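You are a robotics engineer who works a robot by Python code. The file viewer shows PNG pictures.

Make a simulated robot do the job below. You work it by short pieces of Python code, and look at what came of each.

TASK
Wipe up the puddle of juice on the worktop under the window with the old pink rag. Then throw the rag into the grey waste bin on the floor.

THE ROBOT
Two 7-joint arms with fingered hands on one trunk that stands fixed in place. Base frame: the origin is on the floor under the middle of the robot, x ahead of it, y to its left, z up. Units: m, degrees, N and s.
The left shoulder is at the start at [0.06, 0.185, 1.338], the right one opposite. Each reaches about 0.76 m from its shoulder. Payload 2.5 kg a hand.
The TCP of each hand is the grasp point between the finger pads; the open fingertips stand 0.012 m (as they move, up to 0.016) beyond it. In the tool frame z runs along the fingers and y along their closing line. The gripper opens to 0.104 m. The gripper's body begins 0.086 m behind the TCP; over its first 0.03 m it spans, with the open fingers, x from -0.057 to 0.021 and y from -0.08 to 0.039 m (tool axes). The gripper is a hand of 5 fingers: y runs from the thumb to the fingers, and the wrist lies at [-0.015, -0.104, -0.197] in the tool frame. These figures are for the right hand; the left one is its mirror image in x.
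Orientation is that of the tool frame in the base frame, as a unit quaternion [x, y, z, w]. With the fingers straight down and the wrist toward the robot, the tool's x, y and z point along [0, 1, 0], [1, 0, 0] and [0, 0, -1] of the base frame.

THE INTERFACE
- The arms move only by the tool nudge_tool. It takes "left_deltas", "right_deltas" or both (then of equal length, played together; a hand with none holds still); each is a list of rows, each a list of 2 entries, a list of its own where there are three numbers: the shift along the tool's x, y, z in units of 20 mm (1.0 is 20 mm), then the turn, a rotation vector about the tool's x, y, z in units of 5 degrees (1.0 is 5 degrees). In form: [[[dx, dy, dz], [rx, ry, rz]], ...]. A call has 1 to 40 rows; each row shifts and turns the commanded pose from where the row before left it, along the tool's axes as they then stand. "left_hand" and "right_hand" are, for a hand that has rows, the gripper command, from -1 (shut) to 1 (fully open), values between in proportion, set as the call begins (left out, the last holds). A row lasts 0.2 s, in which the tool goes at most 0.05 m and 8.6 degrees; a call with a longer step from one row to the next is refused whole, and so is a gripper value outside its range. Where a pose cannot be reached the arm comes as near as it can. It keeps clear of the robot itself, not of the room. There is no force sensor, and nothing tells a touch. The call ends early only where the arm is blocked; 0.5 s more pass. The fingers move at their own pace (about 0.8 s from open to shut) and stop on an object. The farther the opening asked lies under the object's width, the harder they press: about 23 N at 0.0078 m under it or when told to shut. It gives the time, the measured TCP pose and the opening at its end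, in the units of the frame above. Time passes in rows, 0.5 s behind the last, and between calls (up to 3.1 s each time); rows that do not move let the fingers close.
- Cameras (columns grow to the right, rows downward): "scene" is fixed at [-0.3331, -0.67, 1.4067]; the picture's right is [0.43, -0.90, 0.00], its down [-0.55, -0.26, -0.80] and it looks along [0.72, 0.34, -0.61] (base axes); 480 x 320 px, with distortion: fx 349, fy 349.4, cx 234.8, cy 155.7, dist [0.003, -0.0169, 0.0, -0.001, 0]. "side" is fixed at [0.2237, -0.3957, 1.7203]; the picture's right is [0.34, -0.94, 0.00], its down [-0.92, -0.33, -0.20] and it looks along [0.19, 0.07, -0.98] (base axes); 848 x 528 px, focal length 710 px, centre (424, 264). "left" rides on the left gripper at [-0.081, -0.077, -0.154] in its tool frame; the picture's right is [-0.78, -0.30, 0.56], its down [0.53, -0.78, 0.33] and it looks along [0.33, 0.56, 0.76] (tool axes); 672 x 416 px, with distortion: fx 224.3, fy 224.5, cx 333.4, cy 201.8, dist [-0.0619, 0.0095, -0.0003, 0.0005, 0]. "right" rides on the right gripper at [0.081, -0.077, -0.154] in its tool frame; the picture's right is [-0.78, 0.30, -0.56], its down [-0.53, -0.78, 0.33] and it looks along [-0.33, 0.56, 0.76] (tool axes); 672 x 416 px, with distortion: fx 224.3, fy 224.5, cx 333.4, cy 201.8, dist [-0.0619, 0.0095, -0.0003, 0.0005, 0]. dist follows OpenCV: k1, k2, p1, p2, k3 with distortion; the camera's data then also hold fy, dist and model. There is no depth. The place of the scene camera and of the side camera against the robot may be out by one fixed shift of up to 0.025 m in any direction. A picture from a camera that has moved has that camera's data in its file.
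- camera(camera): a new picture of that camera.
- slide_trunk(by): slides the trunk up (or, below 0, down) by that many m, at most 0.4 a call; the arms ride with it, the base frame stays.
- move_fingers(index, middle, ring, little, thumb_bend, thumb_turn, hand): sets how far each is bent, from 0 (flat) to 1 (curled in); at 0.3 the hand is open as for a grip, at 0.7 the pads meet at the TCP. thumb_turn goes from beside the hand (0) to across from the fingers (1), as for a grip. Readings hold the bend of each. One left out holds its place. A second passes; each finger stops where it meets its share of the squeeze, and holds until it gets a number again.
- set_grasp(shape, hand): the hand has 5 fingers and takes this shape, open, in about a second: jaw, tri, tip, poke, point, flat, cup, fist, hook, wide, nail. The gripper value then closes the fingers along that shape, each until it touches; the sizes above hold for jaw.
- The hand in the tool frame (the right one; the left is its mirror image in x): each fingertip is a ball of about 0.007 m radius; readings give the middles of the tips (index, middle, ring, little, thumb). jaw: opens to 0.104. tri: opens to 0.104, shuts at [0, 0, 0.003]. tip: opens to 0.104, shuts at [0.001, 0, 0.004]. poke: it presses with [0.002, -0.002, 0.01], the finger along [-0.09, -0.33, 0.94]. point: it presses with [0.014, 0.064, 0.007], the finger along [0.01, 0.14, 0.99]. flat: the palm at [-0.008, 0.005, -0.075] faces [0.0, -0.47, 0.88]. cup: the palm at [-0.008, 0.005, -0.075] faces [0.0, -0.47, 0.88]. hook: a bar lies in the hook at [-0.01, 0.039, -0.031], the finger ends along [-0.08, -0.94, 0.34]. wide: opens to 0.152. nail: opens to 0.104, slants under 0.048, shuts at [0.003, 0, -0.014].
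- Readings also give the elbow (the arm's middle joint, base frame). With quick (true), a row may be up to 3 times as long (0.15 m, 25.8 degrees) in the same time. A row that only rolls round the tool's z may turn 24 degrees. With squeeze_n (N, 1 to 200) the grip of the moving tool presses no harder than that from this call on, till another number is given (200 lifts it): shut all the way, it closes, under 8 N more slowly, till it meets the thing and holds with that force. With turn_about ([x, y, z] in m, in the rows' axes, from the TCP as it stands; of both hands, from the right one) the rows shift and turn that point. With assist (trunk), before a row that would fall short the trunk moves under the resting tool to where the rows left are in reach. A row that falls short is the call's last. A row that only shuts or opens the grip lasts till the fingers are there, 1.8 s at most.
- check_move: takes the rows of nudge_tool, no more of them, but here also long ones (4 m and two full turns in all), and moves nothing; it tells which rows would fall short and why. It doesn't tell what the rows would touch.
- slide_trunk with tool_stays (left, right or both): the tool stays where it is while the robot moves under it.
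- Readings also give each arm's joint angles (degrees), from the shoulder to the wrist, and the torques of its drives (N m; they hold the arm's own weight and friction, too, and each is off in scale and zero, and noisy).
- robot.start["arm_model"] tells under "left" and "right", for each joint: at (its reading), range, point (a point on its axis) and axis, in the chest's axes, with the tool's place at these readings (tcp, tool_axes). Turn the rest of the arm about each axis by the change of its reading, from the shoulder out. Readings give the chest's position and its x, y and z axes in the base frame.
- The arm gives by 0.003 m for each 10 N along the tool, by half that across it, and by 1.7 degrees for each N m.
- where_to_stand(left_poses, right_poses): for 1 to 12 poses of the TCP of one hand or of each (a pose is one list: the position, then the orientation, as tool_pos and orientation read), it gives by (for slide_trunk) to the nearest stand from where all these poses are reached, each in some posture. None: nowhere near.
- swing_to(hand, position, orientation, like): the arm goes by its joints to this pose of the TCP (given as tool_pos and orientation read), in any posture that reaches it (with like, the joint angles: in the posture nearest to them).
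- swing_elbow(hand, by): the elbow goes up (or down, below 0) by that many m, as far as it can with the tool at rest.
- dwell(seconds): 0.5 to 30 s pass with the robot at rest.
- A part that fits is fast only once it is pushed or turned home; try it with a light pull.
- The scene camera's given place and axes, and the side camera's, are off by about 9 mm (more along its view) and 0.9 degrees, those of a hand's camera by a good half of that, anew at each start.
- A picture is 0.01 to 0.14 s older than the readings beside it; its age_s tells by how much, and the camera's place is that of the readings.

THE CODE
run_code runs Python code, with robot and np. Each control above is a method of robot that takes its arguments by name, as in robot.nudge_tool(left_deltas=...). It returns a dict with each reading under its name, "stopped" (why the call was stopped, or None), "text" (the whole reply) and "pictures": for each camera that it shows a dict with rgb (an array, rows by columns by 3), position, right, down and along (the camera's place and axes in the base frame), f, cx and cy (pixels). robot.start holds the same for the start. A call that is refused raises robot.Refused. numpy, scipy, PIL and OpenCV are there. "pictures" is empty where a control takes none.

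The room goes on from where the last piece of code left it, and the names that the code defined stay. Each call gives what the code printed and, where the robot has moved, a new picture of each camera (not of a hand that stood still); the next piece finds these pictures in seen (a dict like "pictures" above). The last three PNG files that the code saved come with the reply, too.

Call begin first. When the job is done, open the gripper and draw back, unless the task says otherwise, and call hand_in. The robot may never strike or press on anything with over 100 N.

Request:
begin()

```text
The code runs in /workdir/runs/start0.
clock: 0.0
left_tool_pos: [0.3827, -0.0118, 1.0878]
left_orientation: [0.707, 0.707, 0.001, 0.0]
left_opening: 0.1036
left_shape: jaw
left_bend: [0.3, 0.3, 0.3, 0.3, 0.3, 0.97]
left_fingertips: [[-0.0067, 0.0582, 0.0029], [0.0111, 0.0587, 0.0043], [0.0284, 0.0602, -0.0003], [0.0433, 0.0567, -0.0191], [-0.0003, -0.0585, 0.0019]]
left_joint angles: [24.5, -2.4, -44.8, 122.6, -11.6, -114.8, 38.9]
left_joint torques: [6.25, -2.09, 0.47, 3.04, -0.49, 0.51, -0.02]
left_elbow: [0.1844, 0.1578, 1.0993]
right_tool_pos: [0.2594, -0.3779, 1.0978]
right_orientation: [0.707, 0.707, -0.001, 0.0]
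right_opening: 0.1034
right_shape: jaw
right_bend: [0.3, 0.3, 0.3, 0.3, 0.3, 0.97]
right_fingertips: [[0.0054, 0.0582, 0.003], [-0.0106, 0.0595, 0.0037], [-0.0274, 0.059, 0.0001], [-0.0438, 0.0569, -0.0191], [0.001, -0.0586, 0.0019]]
right_joint angles: [-47.0, 37.1, 63.1, 136.8, 69.3, -78.0, -2.7]
right_joint torques: [0.24, 5.08, 2.98, 3.01, 0.05, 0.67, 0.03]
right_elbow: [-0.0823, -0.3621, 1.1928]
trunk travel left (down, up): [-0.733, 0.207]
chest position: [0.0007, 0.0002, 1.339]
chest axes: [[1.0, 0.0002, 0.0], [-0.0002, 1.0, 0.0], [0.0, 0.0, 1.0]]
at 0 s; pictures: scene, right, left, side
```

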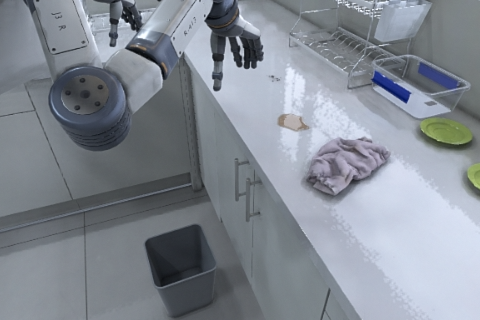

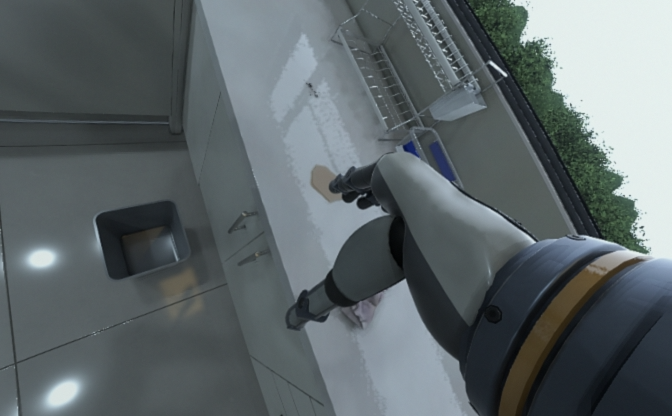

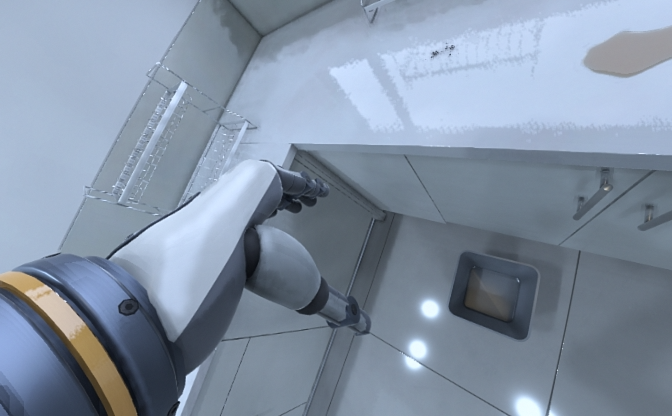

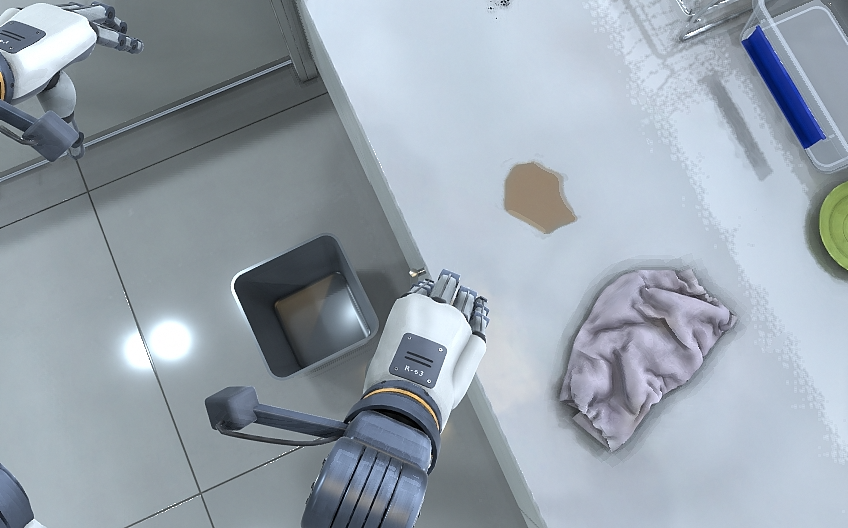

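```python
import numpy as np, cv2
from PIL import Image
S=robot.start
print(S.keys())
for k,p in S['pictures'].items():
    print(k,{a:(np.round(b,4).tolist() if a not in('rgb','model') else getattr(b,'shape',b)) for a,b in p.items() if not isinstance(b,str)})
print(S['arm_model'])
def save(rgb,name,sc=2,crop=None):
    a=np.asarray(rgb)
    if crop: a=a[crop[1]:crop[3],crop[0]:crop[2]]
    Image.fromarray(a).resize((int(a.shape[1]*sc),int(a.shape[0]*sc)),Image.LANCZOS).save(name)
save(S['pictures']['scene']['rgb'],'a.png',3)
save(S['pictures']['side']['rgb'],'b.png',3,(424,130,848,528))
save(S['pictures']['right']['rgb'],'c.png',2)
```

```text
dict_keys(['stopped', 'text', 'clock', 'left_tool_pos', 'left_orientation', 'left_opening', 'left_shape', 'left_bend', 'left_fingertips', 'left_joint angles', 'left_joint torques', 'left_elbow', 'right_tool_pos', 'right_orientation', 'right_opening', 'right_shape', 'right_bend', 'right_fingertips', 'right_joint angles', 'right_joint torques', 'right_elbow', 'trunk travel left (down, up)', 'chest position', 'chest axes', 'pictures', 'arm_model'])
scene {'position': [-0.3331, -0.67, 1.4067], 'right': [0.432, -0.9019, 0.0], 'down': [-0.5468, -0.2619, -0.7952], 'along': [0.7172, 0.3435, -0.6063], 'f': 349.0, 'cx': 234.8, 'cy': 155.7, 'fy': 349.4, 'dist': [0.003, -0.0169, 0.0, -0.001, 0.0], 'age_s': 0.029, 'rgb': (320, 480, 3)}
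right {'position': [0.1812, -0.2966, 1.2514], 'right': [0.295, -0.7754, 0.5584], 'down': [-0.7783, -0.5339, -0.3301], 'along': [0.5541, -0.3372, -0.7611], 'f': 224.3, 'cx': 333.4, 'cy': 201.8, 'fy': 224.5, 'dist': [-0.0619, 0.0095, -0.0003, 0.0005, 0.0], 'age_s': 0.035, 'rgb': (416, 672, 3)}
left {'position': [0.3071, -0.0935, 1.2427], 'right': [-0.2948, -0.7763, -0.557], 'down': [-0.7772, 0.5339, -0.3328], 'along': [0.5558, 0.3348, -0.7609], 'f': 224.3, 'cx': 333.4, 'cy': 201.8, 'fy': 224.5, 'dist': [-0.0619, 0.0095, -0.0003, 0.0005, 0.0], 'age_s': 0.026, 'rgb': (416, 672, 3)}
side {'position': [0.2237, -0.3957, 1.7203], 'right': [0.341, -0.9401, 0.0], 'down': [-0.9209, -0.334, -0.2008], 'along': [0.1888, 0.0685, -0.9796], 'f': 709.6, 'cx': 424.0, 'cy': 264.0, 'age_s': 0.03, 'rgb': (528, 848, 3)}
{'left': {'at': [24.47, -2.45, -44.78, 122.56, -11.59, -114.83, 38.93], 'range': [[-66.0, 170.0], [-23.0, 147.0], [-147.0, 147.0], [2.0, 144.0], [-164.0, 164.0], [-115.0, 115.0], [-172.0, 172.0]], 'point': [[0.06, 0.1262, 0.0], [0.06, 0.185, 0.0], [0.0935, 0.1815, -0.0737], [0.1844, 0.1594, -0.2391], [0.2241, 0.1037, -0.1877], [0.2791, 0.0028, -0.0533], [0.3122, 0.0028, -0.0972]], 'axis': [[0.0, -1.0, 0.0], [0.9102, 0.0, 0.4142], [-0.4138, 0.0427, 0.9093], [-0.6537, -0.7091, -0.2642], [-0.3112, 0.5702, -0.7603], [-0.5017, -0.778, -0.3781], [-0.6018, 0.0, 0.7987]], 'slides': [False, False, False, False, False, False, False], 'tcp': [0.3836, -0.0121, -0.2505], 'tool_axes': [[-0.0001, 1.0, 0.0], [1.0, 0.0001, -0.0001], [-0.0001, 0.0, -1.0]]}, 'right': {'at': [-46.97, 37.13, 63.1, 136.84, 69.34, -78.01, -2.7], 'range': [[-66.0, 170.0], [-23.0, 147.0], [-147.0, 147.0], [2.0, 144.0], [-164.0, 164.0], [-115.0, 115.0], [-172.0, 172.0]], 'point': [[0.06, -0.1262, 0.0], [0.06, -0.185, 0.0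], [0.0128, -0.2339, -0.0441], [-0.0833, -0.3622, -0.1462], [-0.0057, -0.3847, -0.118], [0.1544, -0.3928, -0.0434], [0.1875, -0.3929, -0.0873]], 'axis': [[0.0, -1.0, 0.0], [-0.6824, 0.0, 0.731], [-0.5828, -0.6036, -0.5441], [-0.4089, -0.3607, 0.8382], [0.9055, -0.046, 0.4219], [-0.038, -0.9989, -0.0274], [0.6016, -0.001, -0.7988]], 'slides': [False, False, False, False, False, False, False], 'tcp': [0.2588, -0.378, -0.2407], 'tool_axes': [[0.0004, 1.0, -0.0009], [1.0, -0.0004, -0.0003], [-0.0003, -0.0009, -1.0]]}}
at 0 s; pictures: a.png, b.png, c.png
```

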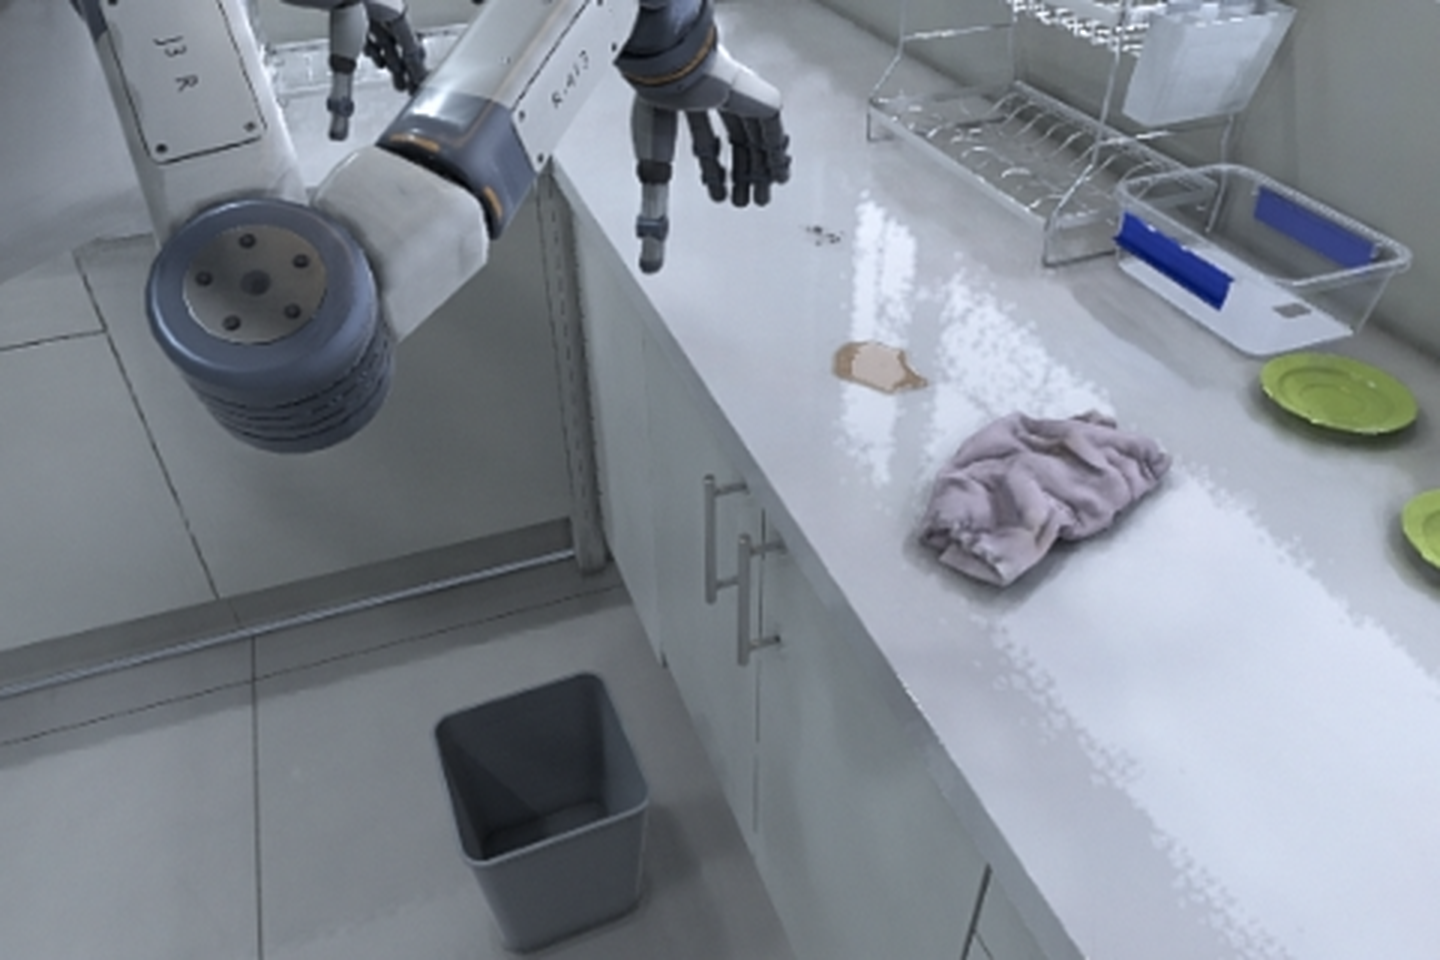

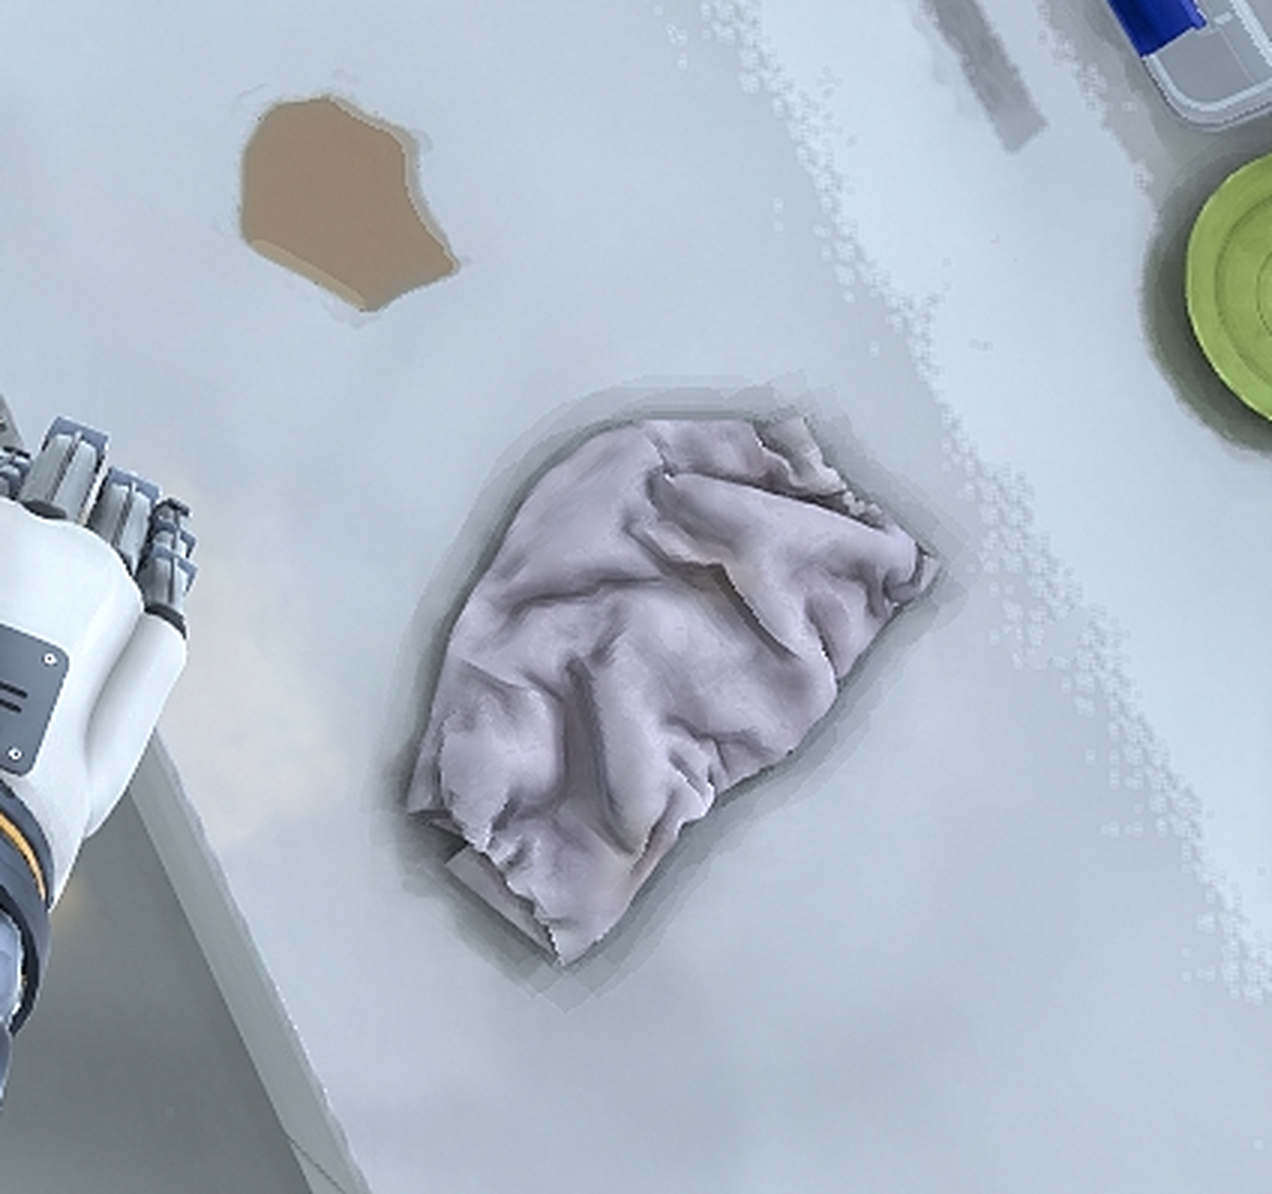

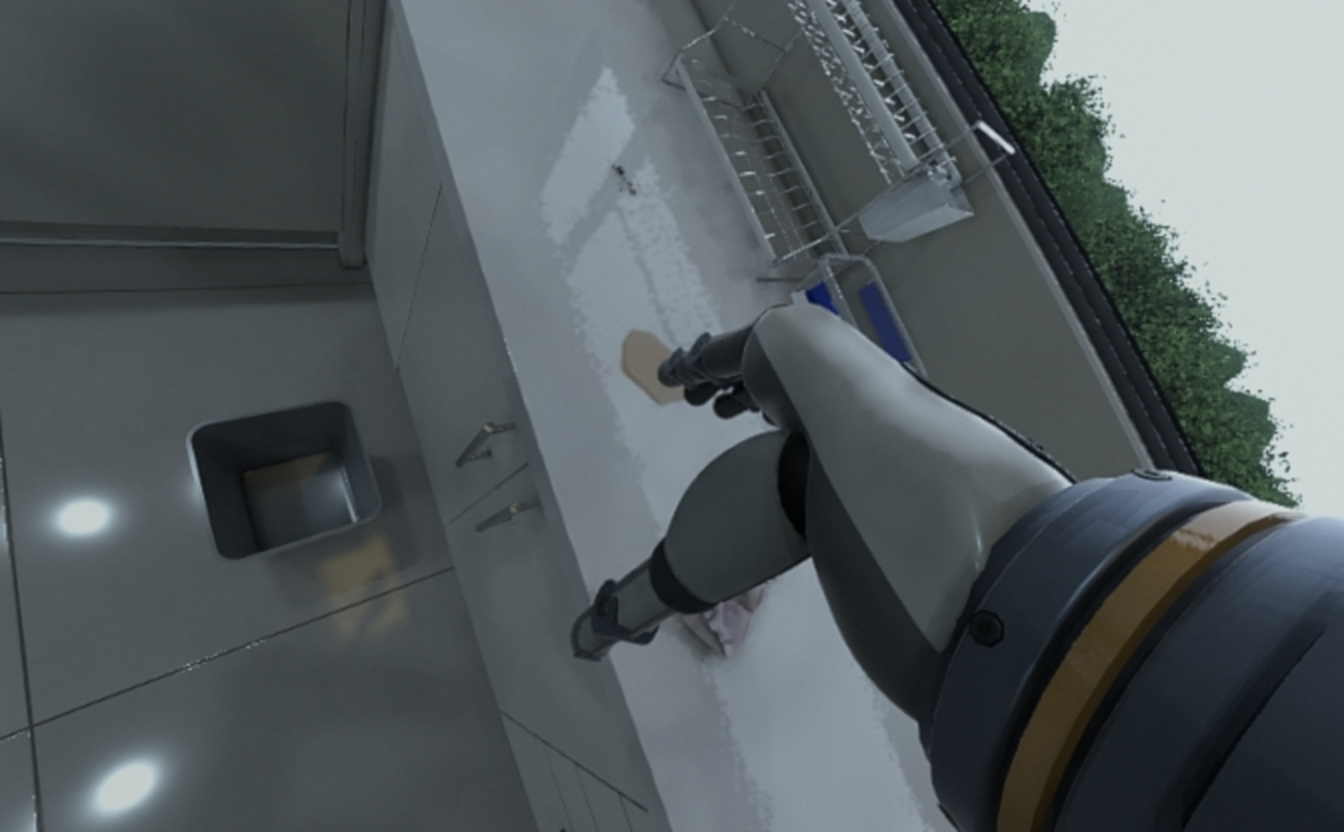

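```python
from scipy.spatial.transform import Rotation as Rot
def Kd(p):
    return np.array([[p['f'],0,p['cx']],[0,p.get('fy',p['f']),p['cy']],[0,0,1.]]), np.array(p.get('dist',[0]*5),float)
def ray(p,uv):
    K,d=Kd(p)
    x=cv2.undistortPointsIter(np.array([[uv]],float),K,d,None,None,(cv2.TERM_CRITERIA_COUNT|cv2.TERM_CRITERIA_EPS,100,1e-9))[0,0]
    v=x[0]*np.array(p['right'])+x[1]*np.array(p['down'])+np.array(p['along'])
    return np.array(p['position'],float),v/np.linalg.norm(v)
def onz(p,uv,z):
    o,v=ray(p,uv); return o+v*(z-o[2])/v[2]
def proj(p,X):
    K,d=Kd(p); R=np.array([p['right'],p['down'],p['along']]); c=(np.atleast_2d(X)-p['position'])@R.T
    return cv2.projectPoints(c.astype(float),np.zeros(3),np.zeros(3),K,d)[0][:,0]
def tri(obs):
    A=np.zeros((3,3));b=np.zeros(3);rs=[]
    for p,uv in obs:
        o,v=ray(p,uv);M=np.eye(3)-np.outer(v,v);A+=M;b+=M@o;rs.append((o,M))
    X=np.linalg.solve(A,b)
    return np.round(X,4),[round(float(np.linalg.norm(M@(X-o))),4) for o,M in rs]
P=S['pictures']
print('specks',tri([(P['side'],(500,3)),(P['scene'],(274,78.5)),(P['right'],(312,89.5)),(P['left'],(443,50))]))
print('puddle tip',tri([(P['side'],(576.5,218.5)),(P['scene'],(309,127.5))]))
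print('puddle c',tri([(P['side'],(538,197)),(P['scene'],(292.5,122)),(P['left'],(632,52))]))
print('rag corner',tri([(P['side'],(612,451)),(P['scene'],(334.5,195)),(P['right'],(363,328))]))
print('rag corner2',tri([(P['side'],(737,317)),(P['scene'],(390,154))]))
print('bin c1',tri([(P['side'],(331,235)),(P['scene'],(198,225)),(P['right'],(172,202))]))
print('bin c2',tri([(P['side'],(234,280)),(P['scene'],(146,241)),(P['right'],(96,216))]))
print('bin c3',tri([(P['side'],(277,378)),(P['scene'],(157,287)),(P['right'],(112,278))]))
print('bin c4',tri([(P['side'],(377,331)),(P['scene'],(215,267)),(P['right'],(189,256))]))
save(P['left']['rgb'],'a.png',2)
```

```text
specks (array([ 0.7545, -0.2998,  0.8642]), [0.0105, 0.0129, 0.0158, 0.0021])
puddle tip (array([ 0.5067, -0.497 ,  0.8719]), [0.003, 0.003])
puddle c (array([ 0.5152, -0.4428,  0.8641]), [0.0034, 0.0087, 0.0104])
rag corner (array([ 0.251 , -0.6205,  0.8774]), [0.0059, 0.0091, 0.0074])
rag corner2 (array([ 0.4527, -0.7137,  0.8846]), [0.0059, 0.0059])
bin c1 (array([ 0.4751, -0.1025,  0.2979]), [0.016, 0.0109, 0.0225])
bin c2 (array([0.318 , 0.0458, 0.2961]), [0.0195, 0.0116, 0.024])
bin c3 (array([ 0.1718, -0.1109,  0.2958]), [0.0142, 0.0125, 0.0163])
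bin c4 (array([ 0.326 , -0.2626,  0.3038]), [0.0126, 0.0103, 0.0162])
at 0 s; pictures: a.png
```

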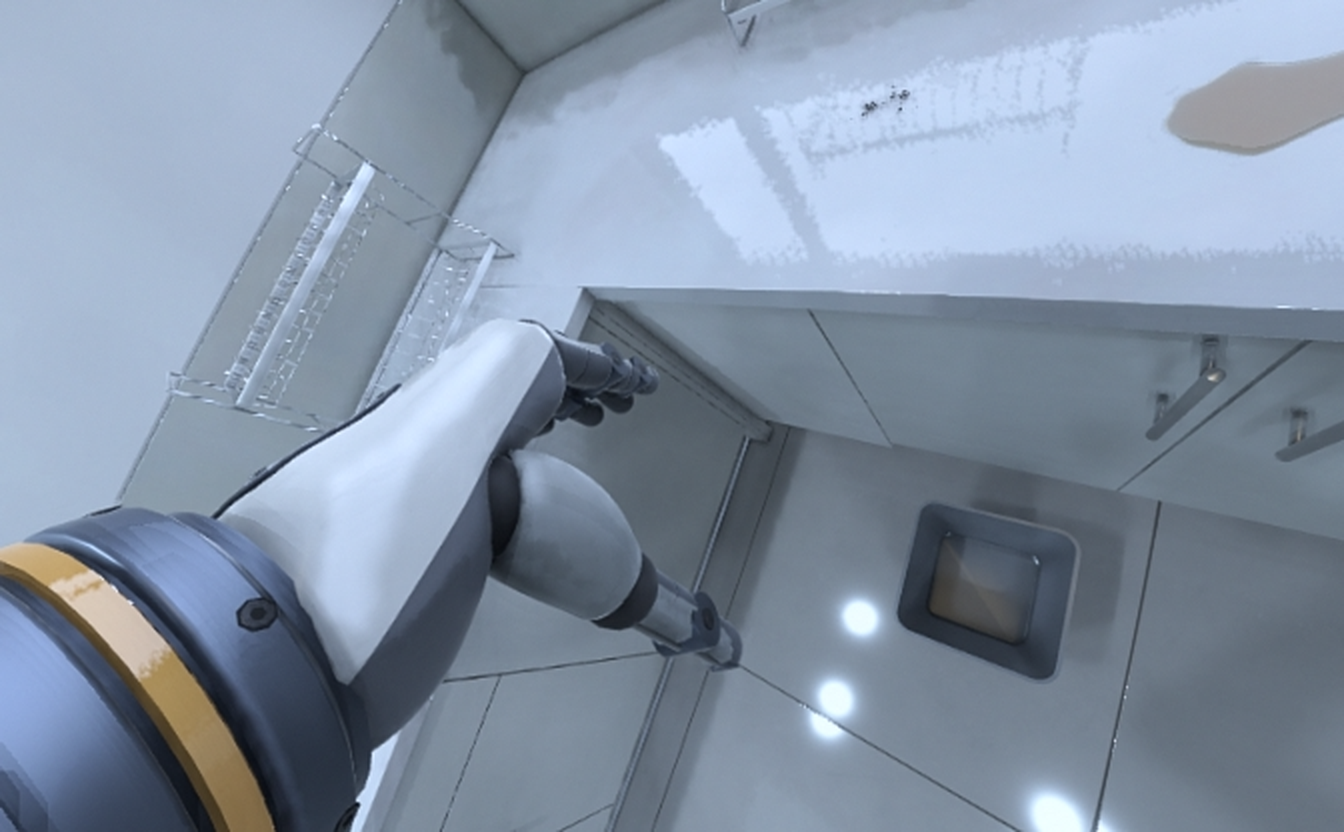

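```python
def ortho(p,z,xr=(0.05,0.9),yr=(-0.95,-0.1),res=0.001,grid=True):
    xs=np.arange(xr[1],xr[0],-res); ys=np.arange(yr[1],yr[0],-res)
    Y,X=np.meshgrid(ys,xs)
    pts=np.stack([X.ravel(),Y.ravel(),np.full(X.size,z)],1)
    R=np.array([p['right'],p['down'],p['along']]); c=(pts-p['position'])@R.T
    K,d=Kd(p); x=c[:,0]/c[:,2]; y=c[:,1]/c[:,2]; r2=x*x+y*y
    k=1+d[0]*r2+d[1]*r2*r2+d[4]*r2**3
    xd=x*k+2*d[2]*x*y+d[3]*(r2+2*x*x); yd=y*k+d[2]*(r2+2*y*y)+2*d[3]*x*y
    u=K[0,0]*xd+K[0,2]; v=K[1,1]*yd+K[1,2]
    u[c[:,2]<0.02]=-10
    im=cv2.remap(np.ascontiguousarray(p['rgb']),u.reshape(X.shape).astype(np.float32),v.reshape(X.shape).astype(np.float32),cv2.INTER_CUBIC)
    if grid:
        for gx in np.arange(np.ceil(xr[0]*20)/20,xr[1],0.05):
            r=int(round((xr[1]-gx)/res)); ov=im.copy(); cv2.line(ov,(0,r),(im.shape[1],r),(255,0,0),1); im=cv2.addWeighted(ov,.3,im,.7,0); cv2.putText(im,'%.2f'%gx,(2,r-2),0,0.4,(200,0,0),1)
        for gy in np.arange(np.ceil(yr[0]*20)/20,yr[1],0.05):
            cc=int(round((yr[1]-gy)/res)); ov=im.copy(); cv2.line(ov,(cc,0),(cc,im.shape[0]),(255,0,0),1); im=cv2.addWeighted(ov,.3,im,.7,0); cv2.putText(im,'%.2f'%gy,(cc+2,12),0,0.4,(200,0,0),1)
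    return im
for n,f in (('side','a'),('scene','b'),('right','c')):
    Image.fromarray(ortho(P[n],0.865)).save(f+'.png')
```

```text
at 0 s; pictures: a.png, b.png, c.png
```

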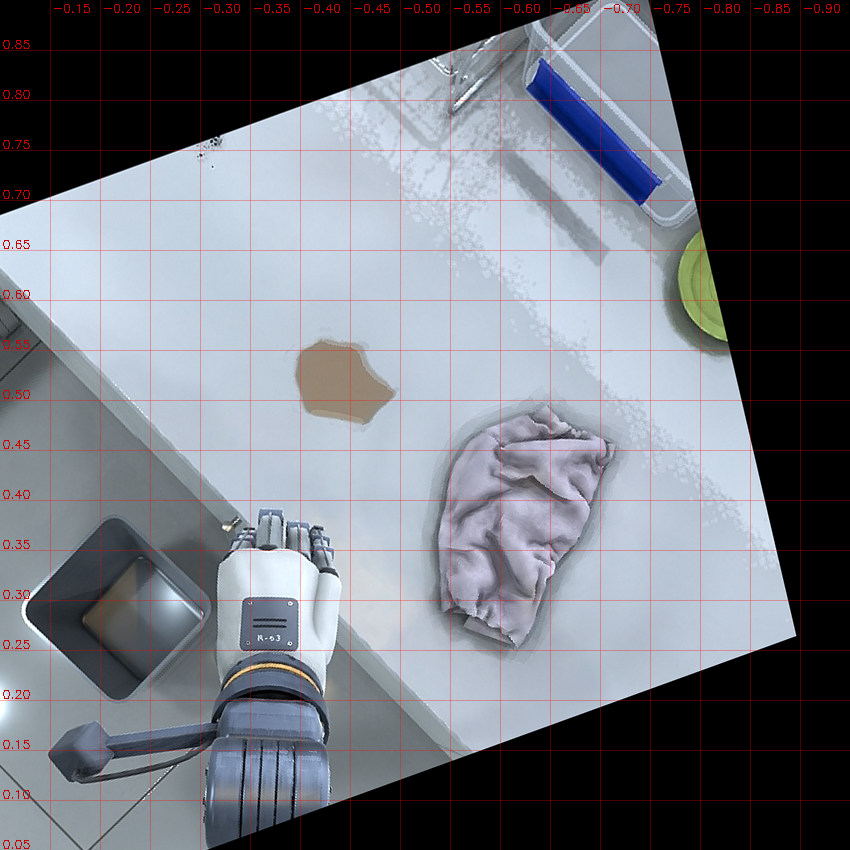

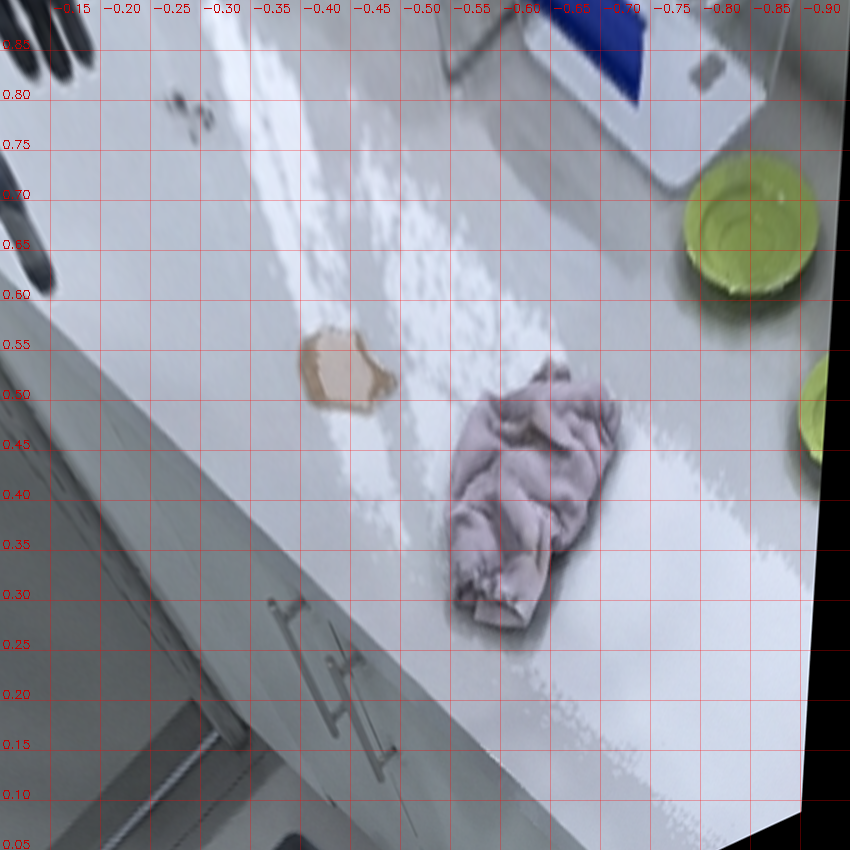

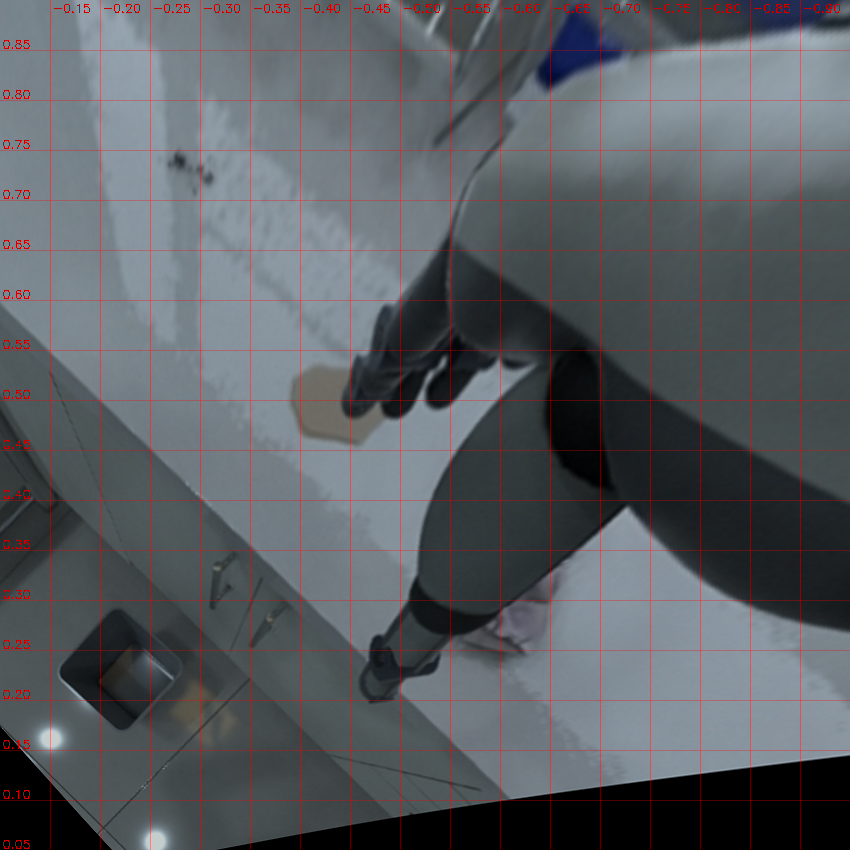

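```python
last=S
R0=Rot.from_matrix(np.array([[0,1,0],[1,0,0],[0,0,-1.]]).T)
def ori(yaw=0,pitch=0,roll=0):
    # yaw about base z; pitch about tool x ; roll about tool y
    return Rot.from_euler('z',yaw,degrees=True)*R0*Rot.from_euler('x',pitch,degrees=True)*Rot.from_euler('y',roll,degrees=True)
def pose(h='right'):
    return np.array(last[h+'_tool_pos'],float),Rot.from_quat(last[h+'_orientation'])
def rows_between(p0,r0,p1,r1,step=0.03,ang=6,n=None):
    dv=(r0.inv()*r1).as_rotvec()
    if n is None: n=int(max(1,np.ceil(np.linalg.norm(p1-p0)/step),np.ceil(np.degrees(np.linalg.norm(dv))/ang)))
    rows=[];r=r0
    for i in range(n):
        d=r.inv().apply((p1-p0)/n)
        rows.append([(d/0.02).tolist(),(np.degrees(dv/n)/5).tolist()])
        r=r*Rot.from_rotvec(dv/n)
    return rows
def path_rows(wps,h='right',step=0.03,ang=6,start=None):
    p,r=start if start is not None else pose(h); rows=[]
    for w in wps:
        p1=np.array(w[0],float); r1=w[1] if w[1] is not None else r
        rows+=rows_between(p,r,p1,r1,step,ang); p,r=p1,r1
    return rows
def rep(r,h='right'):
    rr=Rot.from_quat(r[h+'_orientation']); e=(rr*R0.inv()).as_euler('ZYX',degrees=True)
    print('t',r['clock'],'stop',r['stopped'],'pos',r[h+'_tool_pos'],'ypr',np.round(e,1),'open',r[h+'_opening'],'\n  q',r[h+'_joint angles'],'tq',r[h+'_joint torques'],'elbow',r[h+'_elbow'],'chest',r['chest position'])
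def go(wps,h='right',step=0.03,ang=6,grip=None,start=None,quiet=False,**kw):
    global last
    rows=path_rows(wps,h,step,ang,start)
    for i in range(0,len(rows),40):
        a={h+'_deltas':rows[i:i+40]}
        if grip is not None: a[h+'_hand']=grip
        last=robot.nudge_tool(**a,**kw)
        if last['stopped']: break
    if not quiet or last['stopped']: rep(last,h)
    return last
def chk(wps,h='right'):
    r=robot.check_move(**{h+'_deltas':path_rows(wps,h,step=0.1,ang=20)}); print(r['text'])
def PQ(p,r): return list(map(float,p))+r.as_quat().tolist()
for yaw in (0,-20,-45,-70):
    print(yaw, robot.where_to_stand(right_poses=[PQ((0.38,-0.61,0.87),ori(yaw)),PQ((0.38,-0.61,1.05),ori(yaw)),PQ((0.58,-0.40,0.87),ori(yaw)),PQ((0.58,-0.5,0.87),ori(yaw)),PQ((0.46,-0.38,0.87),ori(yaw))])['text'])
for z in (0.7,0.6,0.5,0.45):
    print(z,robot.where_to_stand(right_poses=[PQ((0.32,-0.11,z),ori(0))])['text'])
chk([((0.36,-0.55,1.1),ori(0)),((0.38,-0.61,0.88),ori(0))])
```

```text
0 by: None
-20 by: None
-45 by: -0.3
-70 by: None
0.7 by: -0.1
0.6 by: -0.2
0.5 by: -0.3
0.45 by: -0.3
right hand would fall short: row 5 (row 5: the arm is stretched; short by 0.034 m and 0.0 degrees; the last pose is in reach with the trunk moved by -0.2 m; with assist the robot looks for a place from which the rows are in reach)
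right fingertips at the last pose, as now bent (base frame): [[0.438, -0.604, 0.877], [0.439, -0.621, 0.876], [0.439, -0.638, 0.88], [0.437, -0.653, 0.899], [0.321, -0.61, 0.878]]
at 0 s; pictures: scene, side
```

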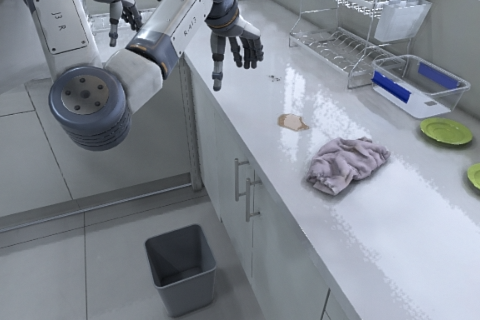

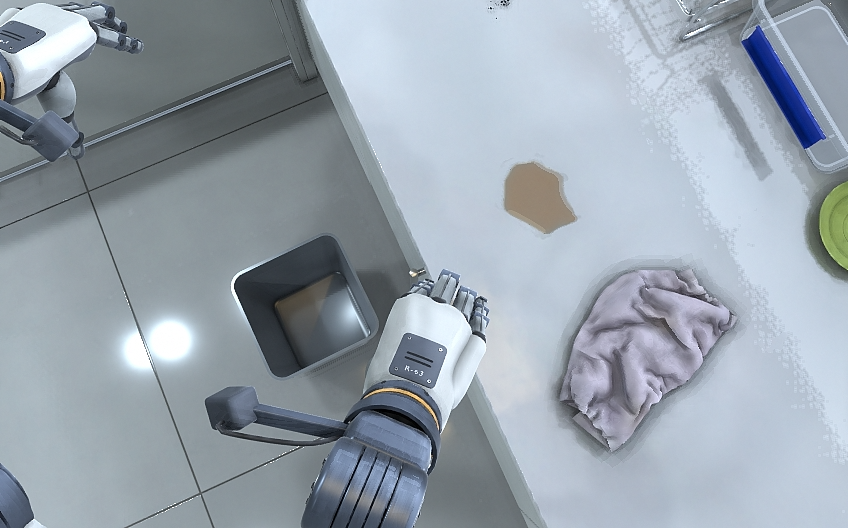

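```python
print('inner corner', onz(P['left'],(291,144),0.86), onz(P['scene'],(185,50),0.86))
for uv in [(283,166),(196,378),(186,400)]: print('other edge',onz(P['left'],uv,0.86))
for uv in [(400,146),(550,151),(670,154)]: print('edge L',onz(P['left'],uv,0.86))
for uv in [(330,60),(400,210),(540,515)]: print('edge side',onz(P['side'],uv,0.86))
views=[P['right']]
chk([((0.33,-0.50,1.10),ori(-20))])
r=go([((0.33,-0.50,1.10),ori(-20))])
print(r.keys(), r['pictures'].keys())
```

```text
inner corner [0.85437327 0.13813158 0.86      ] [0.89376101 0.15376441 0.86      ]
other edge [0.79839909 0.18577834 0.86      ]
other edge [0.36350377 0.63465911 0.86      ]
other edge [0.32198487 0.68545354 0.86      ]
edge L [ 0.60734252 -0.10779383  0.86      ]
edge L [ 0.44191426 -0.27289485  0.86      ]
edge L [ 0.36633028 -0.35052315  0.86      ]
edge side [ 0.60479814 -0.12595184  0.86      ]
edge side [ 0.44436571 -0.28354735  0.86      ]
edge side [ 0.15721226 -0.56218988  0.86      ]
every row is in reach
right fingertips at the last pose, as now bent (base frame): [[0.386, -0.514, 1.097], [0.381, -0.531, 1.096], [0.375, -0.547, 1.1], [0.368, -0.56, 1.119], [0.274, -0.48, 1.098]]
t 1.6 stop None pos [0.3288, -0.4979, 1.0987] ypr [-20.   -0.   -0.2] open 0.1034 
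  q [-35.6, 54.7, 54.0, 109.6, 60.2, -73.5, 9.4] tq [2.11, 7.92, 4.12, 2.85, -0.07, 0.57, -0.04] elbow [-0.013, -0.4144, 1.2155] chest [0.0006, 0.0003, 1.339]
dict_keys(['stopped', 'text', 'clock', 'left_tool_pos', 'left_orientation', 'left_opening', 'left_shape', 'left_bend', 'left_fingertips', 'left_joint angles', 'left_joint torques', 'left_elbow', 'right_tool_pos', 'right_orientation', 'right_opening', 'right_shape', 'right_bend', 'right_fingertips', 'right_joint angles', 'right_joint torques', 'right_elbow', "right joints allow a turn about the tool's z of", 'trunk travel left (down, up)', 'chest position', 'chest axes', 'pictures']) dict_keys([])
at 2 s; pictures: scene, right, side
```

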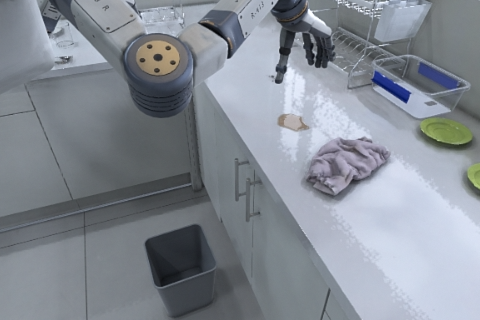

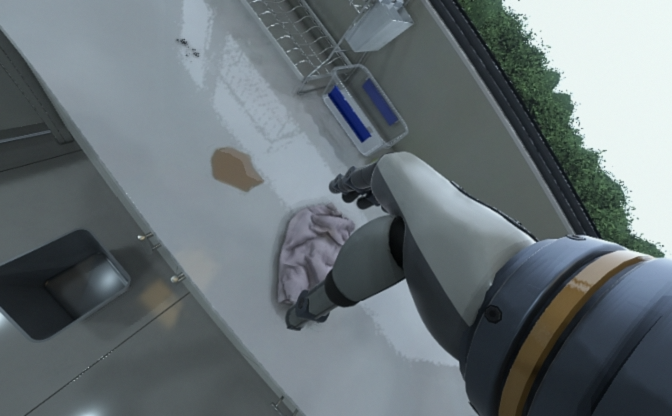

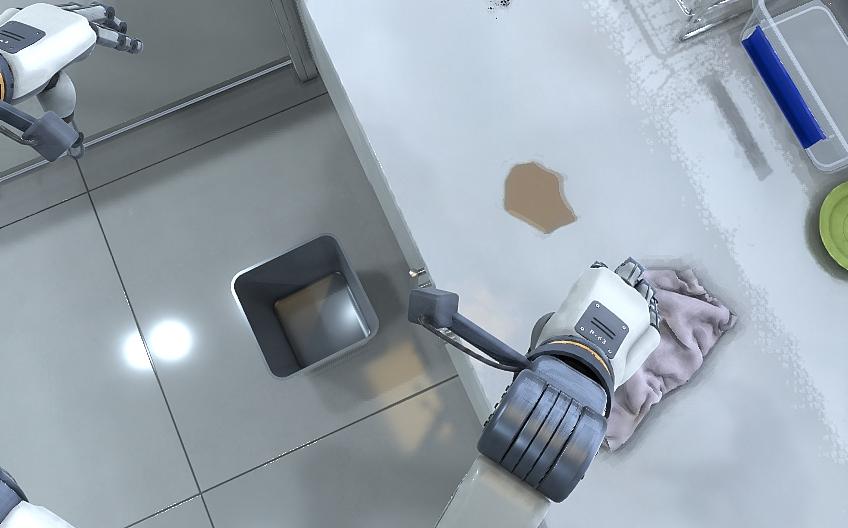

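```python
views.append(seen['right'])
last=robot.slide_trunk(by=-0.18,tool_stays='right'); rep(last); print(last['left_tool_pos'],last['left_elbow'])
def snap(c='right'): return robot.camera(camera=c)['pictures'][c]
for w in [((0.45,-0.55,1.03),ori(-40)),((0.47,-0.47,0.98),ori(-35)),((0.36,-0.60,1.0),ori(-25))]:
    chk([w]); go([w]); views.append(snap())
for i,f in zip((2,3,4),'abc'): save(views[i]['rgb'],f+'.png',2)
```

```text
t 4.9 stop None pos [0.3286, -0.4976, 1.099] ypr [-20.   0.   0.] open 0.1034 
  q [-30.1, 75.9, 74.5, 102.5, 74.1, -99.2, 13.1] tq [3.27, 8.74, 3.27, 1.56, -0.25, 0.72, 0.03] elbow [0.0428, -0.4543, 1.1155] chest [0.0006, 0.0007, 1.1583]
[0.3834, -0.0118, 0.9084] [0.1855, 0.1586, 0.9196]
every row is in reach
right fingertips at the last pose, as now bent (base frame): [[0.499, -0.583, 1.027], [0.489, -0.597, 1.026], [0.478, -0.61, 1.03], [0.467, -0.62, 1.049], [0.405, -0.513, 1.028]]
t 6.3 stop None pos [0.451, -0.5509, 1.0288] ypr [-39.7   0.1  -0.2] open 0.1039 
  q [-43.4, 98.7, 50.3, 77.3, 73.4, -67.3, 36.7] tq [6.77, 7.56, 4.13, 0.14, -0.57, 0.49, 0.08] elbow [0.1079, -0.449, 1.1891] chest [0.0004, 0.0007, 1.1583]
every row is in reach
right fingertips at the last pose, as now bent (base frame): [[0.521, -0.498, 0.978], [0.512, -0.513, 0.977], [0.502, -0.527, 0.981], [0.492, -0.538, 1.0], [0.422, -0.436, 0.979]]
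t 7.6 stop None pos [0.4698, -0.4706, 0.9811] ypr [-35.4  -0.3   0.1] open 0.1039 
  q [-47.9, 100.8, 45.2, 92.6, 67.6, -61.9, 54.1] tq [7.23, 6.13, 4.65, -0.93, -0.53, 0.42, -0.04] elbow [0.1157, -0.4445, 1.1901] chest [0.0005, 0.0007, 1.1583]
every row is in reach
right fingertips at the last pose, as now bent (base frame): [[0.416, -0.618, 0.996], [0.409, -0.634, 0.995], [0.402, -0.65, 0.999], [0.394, -0.663, 1.018], [0.307, -0.575, 0.998]]
t 9.2 stop None pos [0.3607, -0.5989, 0.9979] ypr [-24.8   0.2   0.3] open 0.1039 
  q [-33.5, 76.6, 57.5, 78.4, 73.4, -73.1, 0.5] tq [3.51, 10.62, 4.34, 2.76, -0.09, 0.58, 0.09] elbow [0.0434, -0.4526, 1.1159] chest [0.0007, 0.0007, 1.1583]
at 9 s; pictures: scene, right, left, side, a.png, b.png, c.png
```

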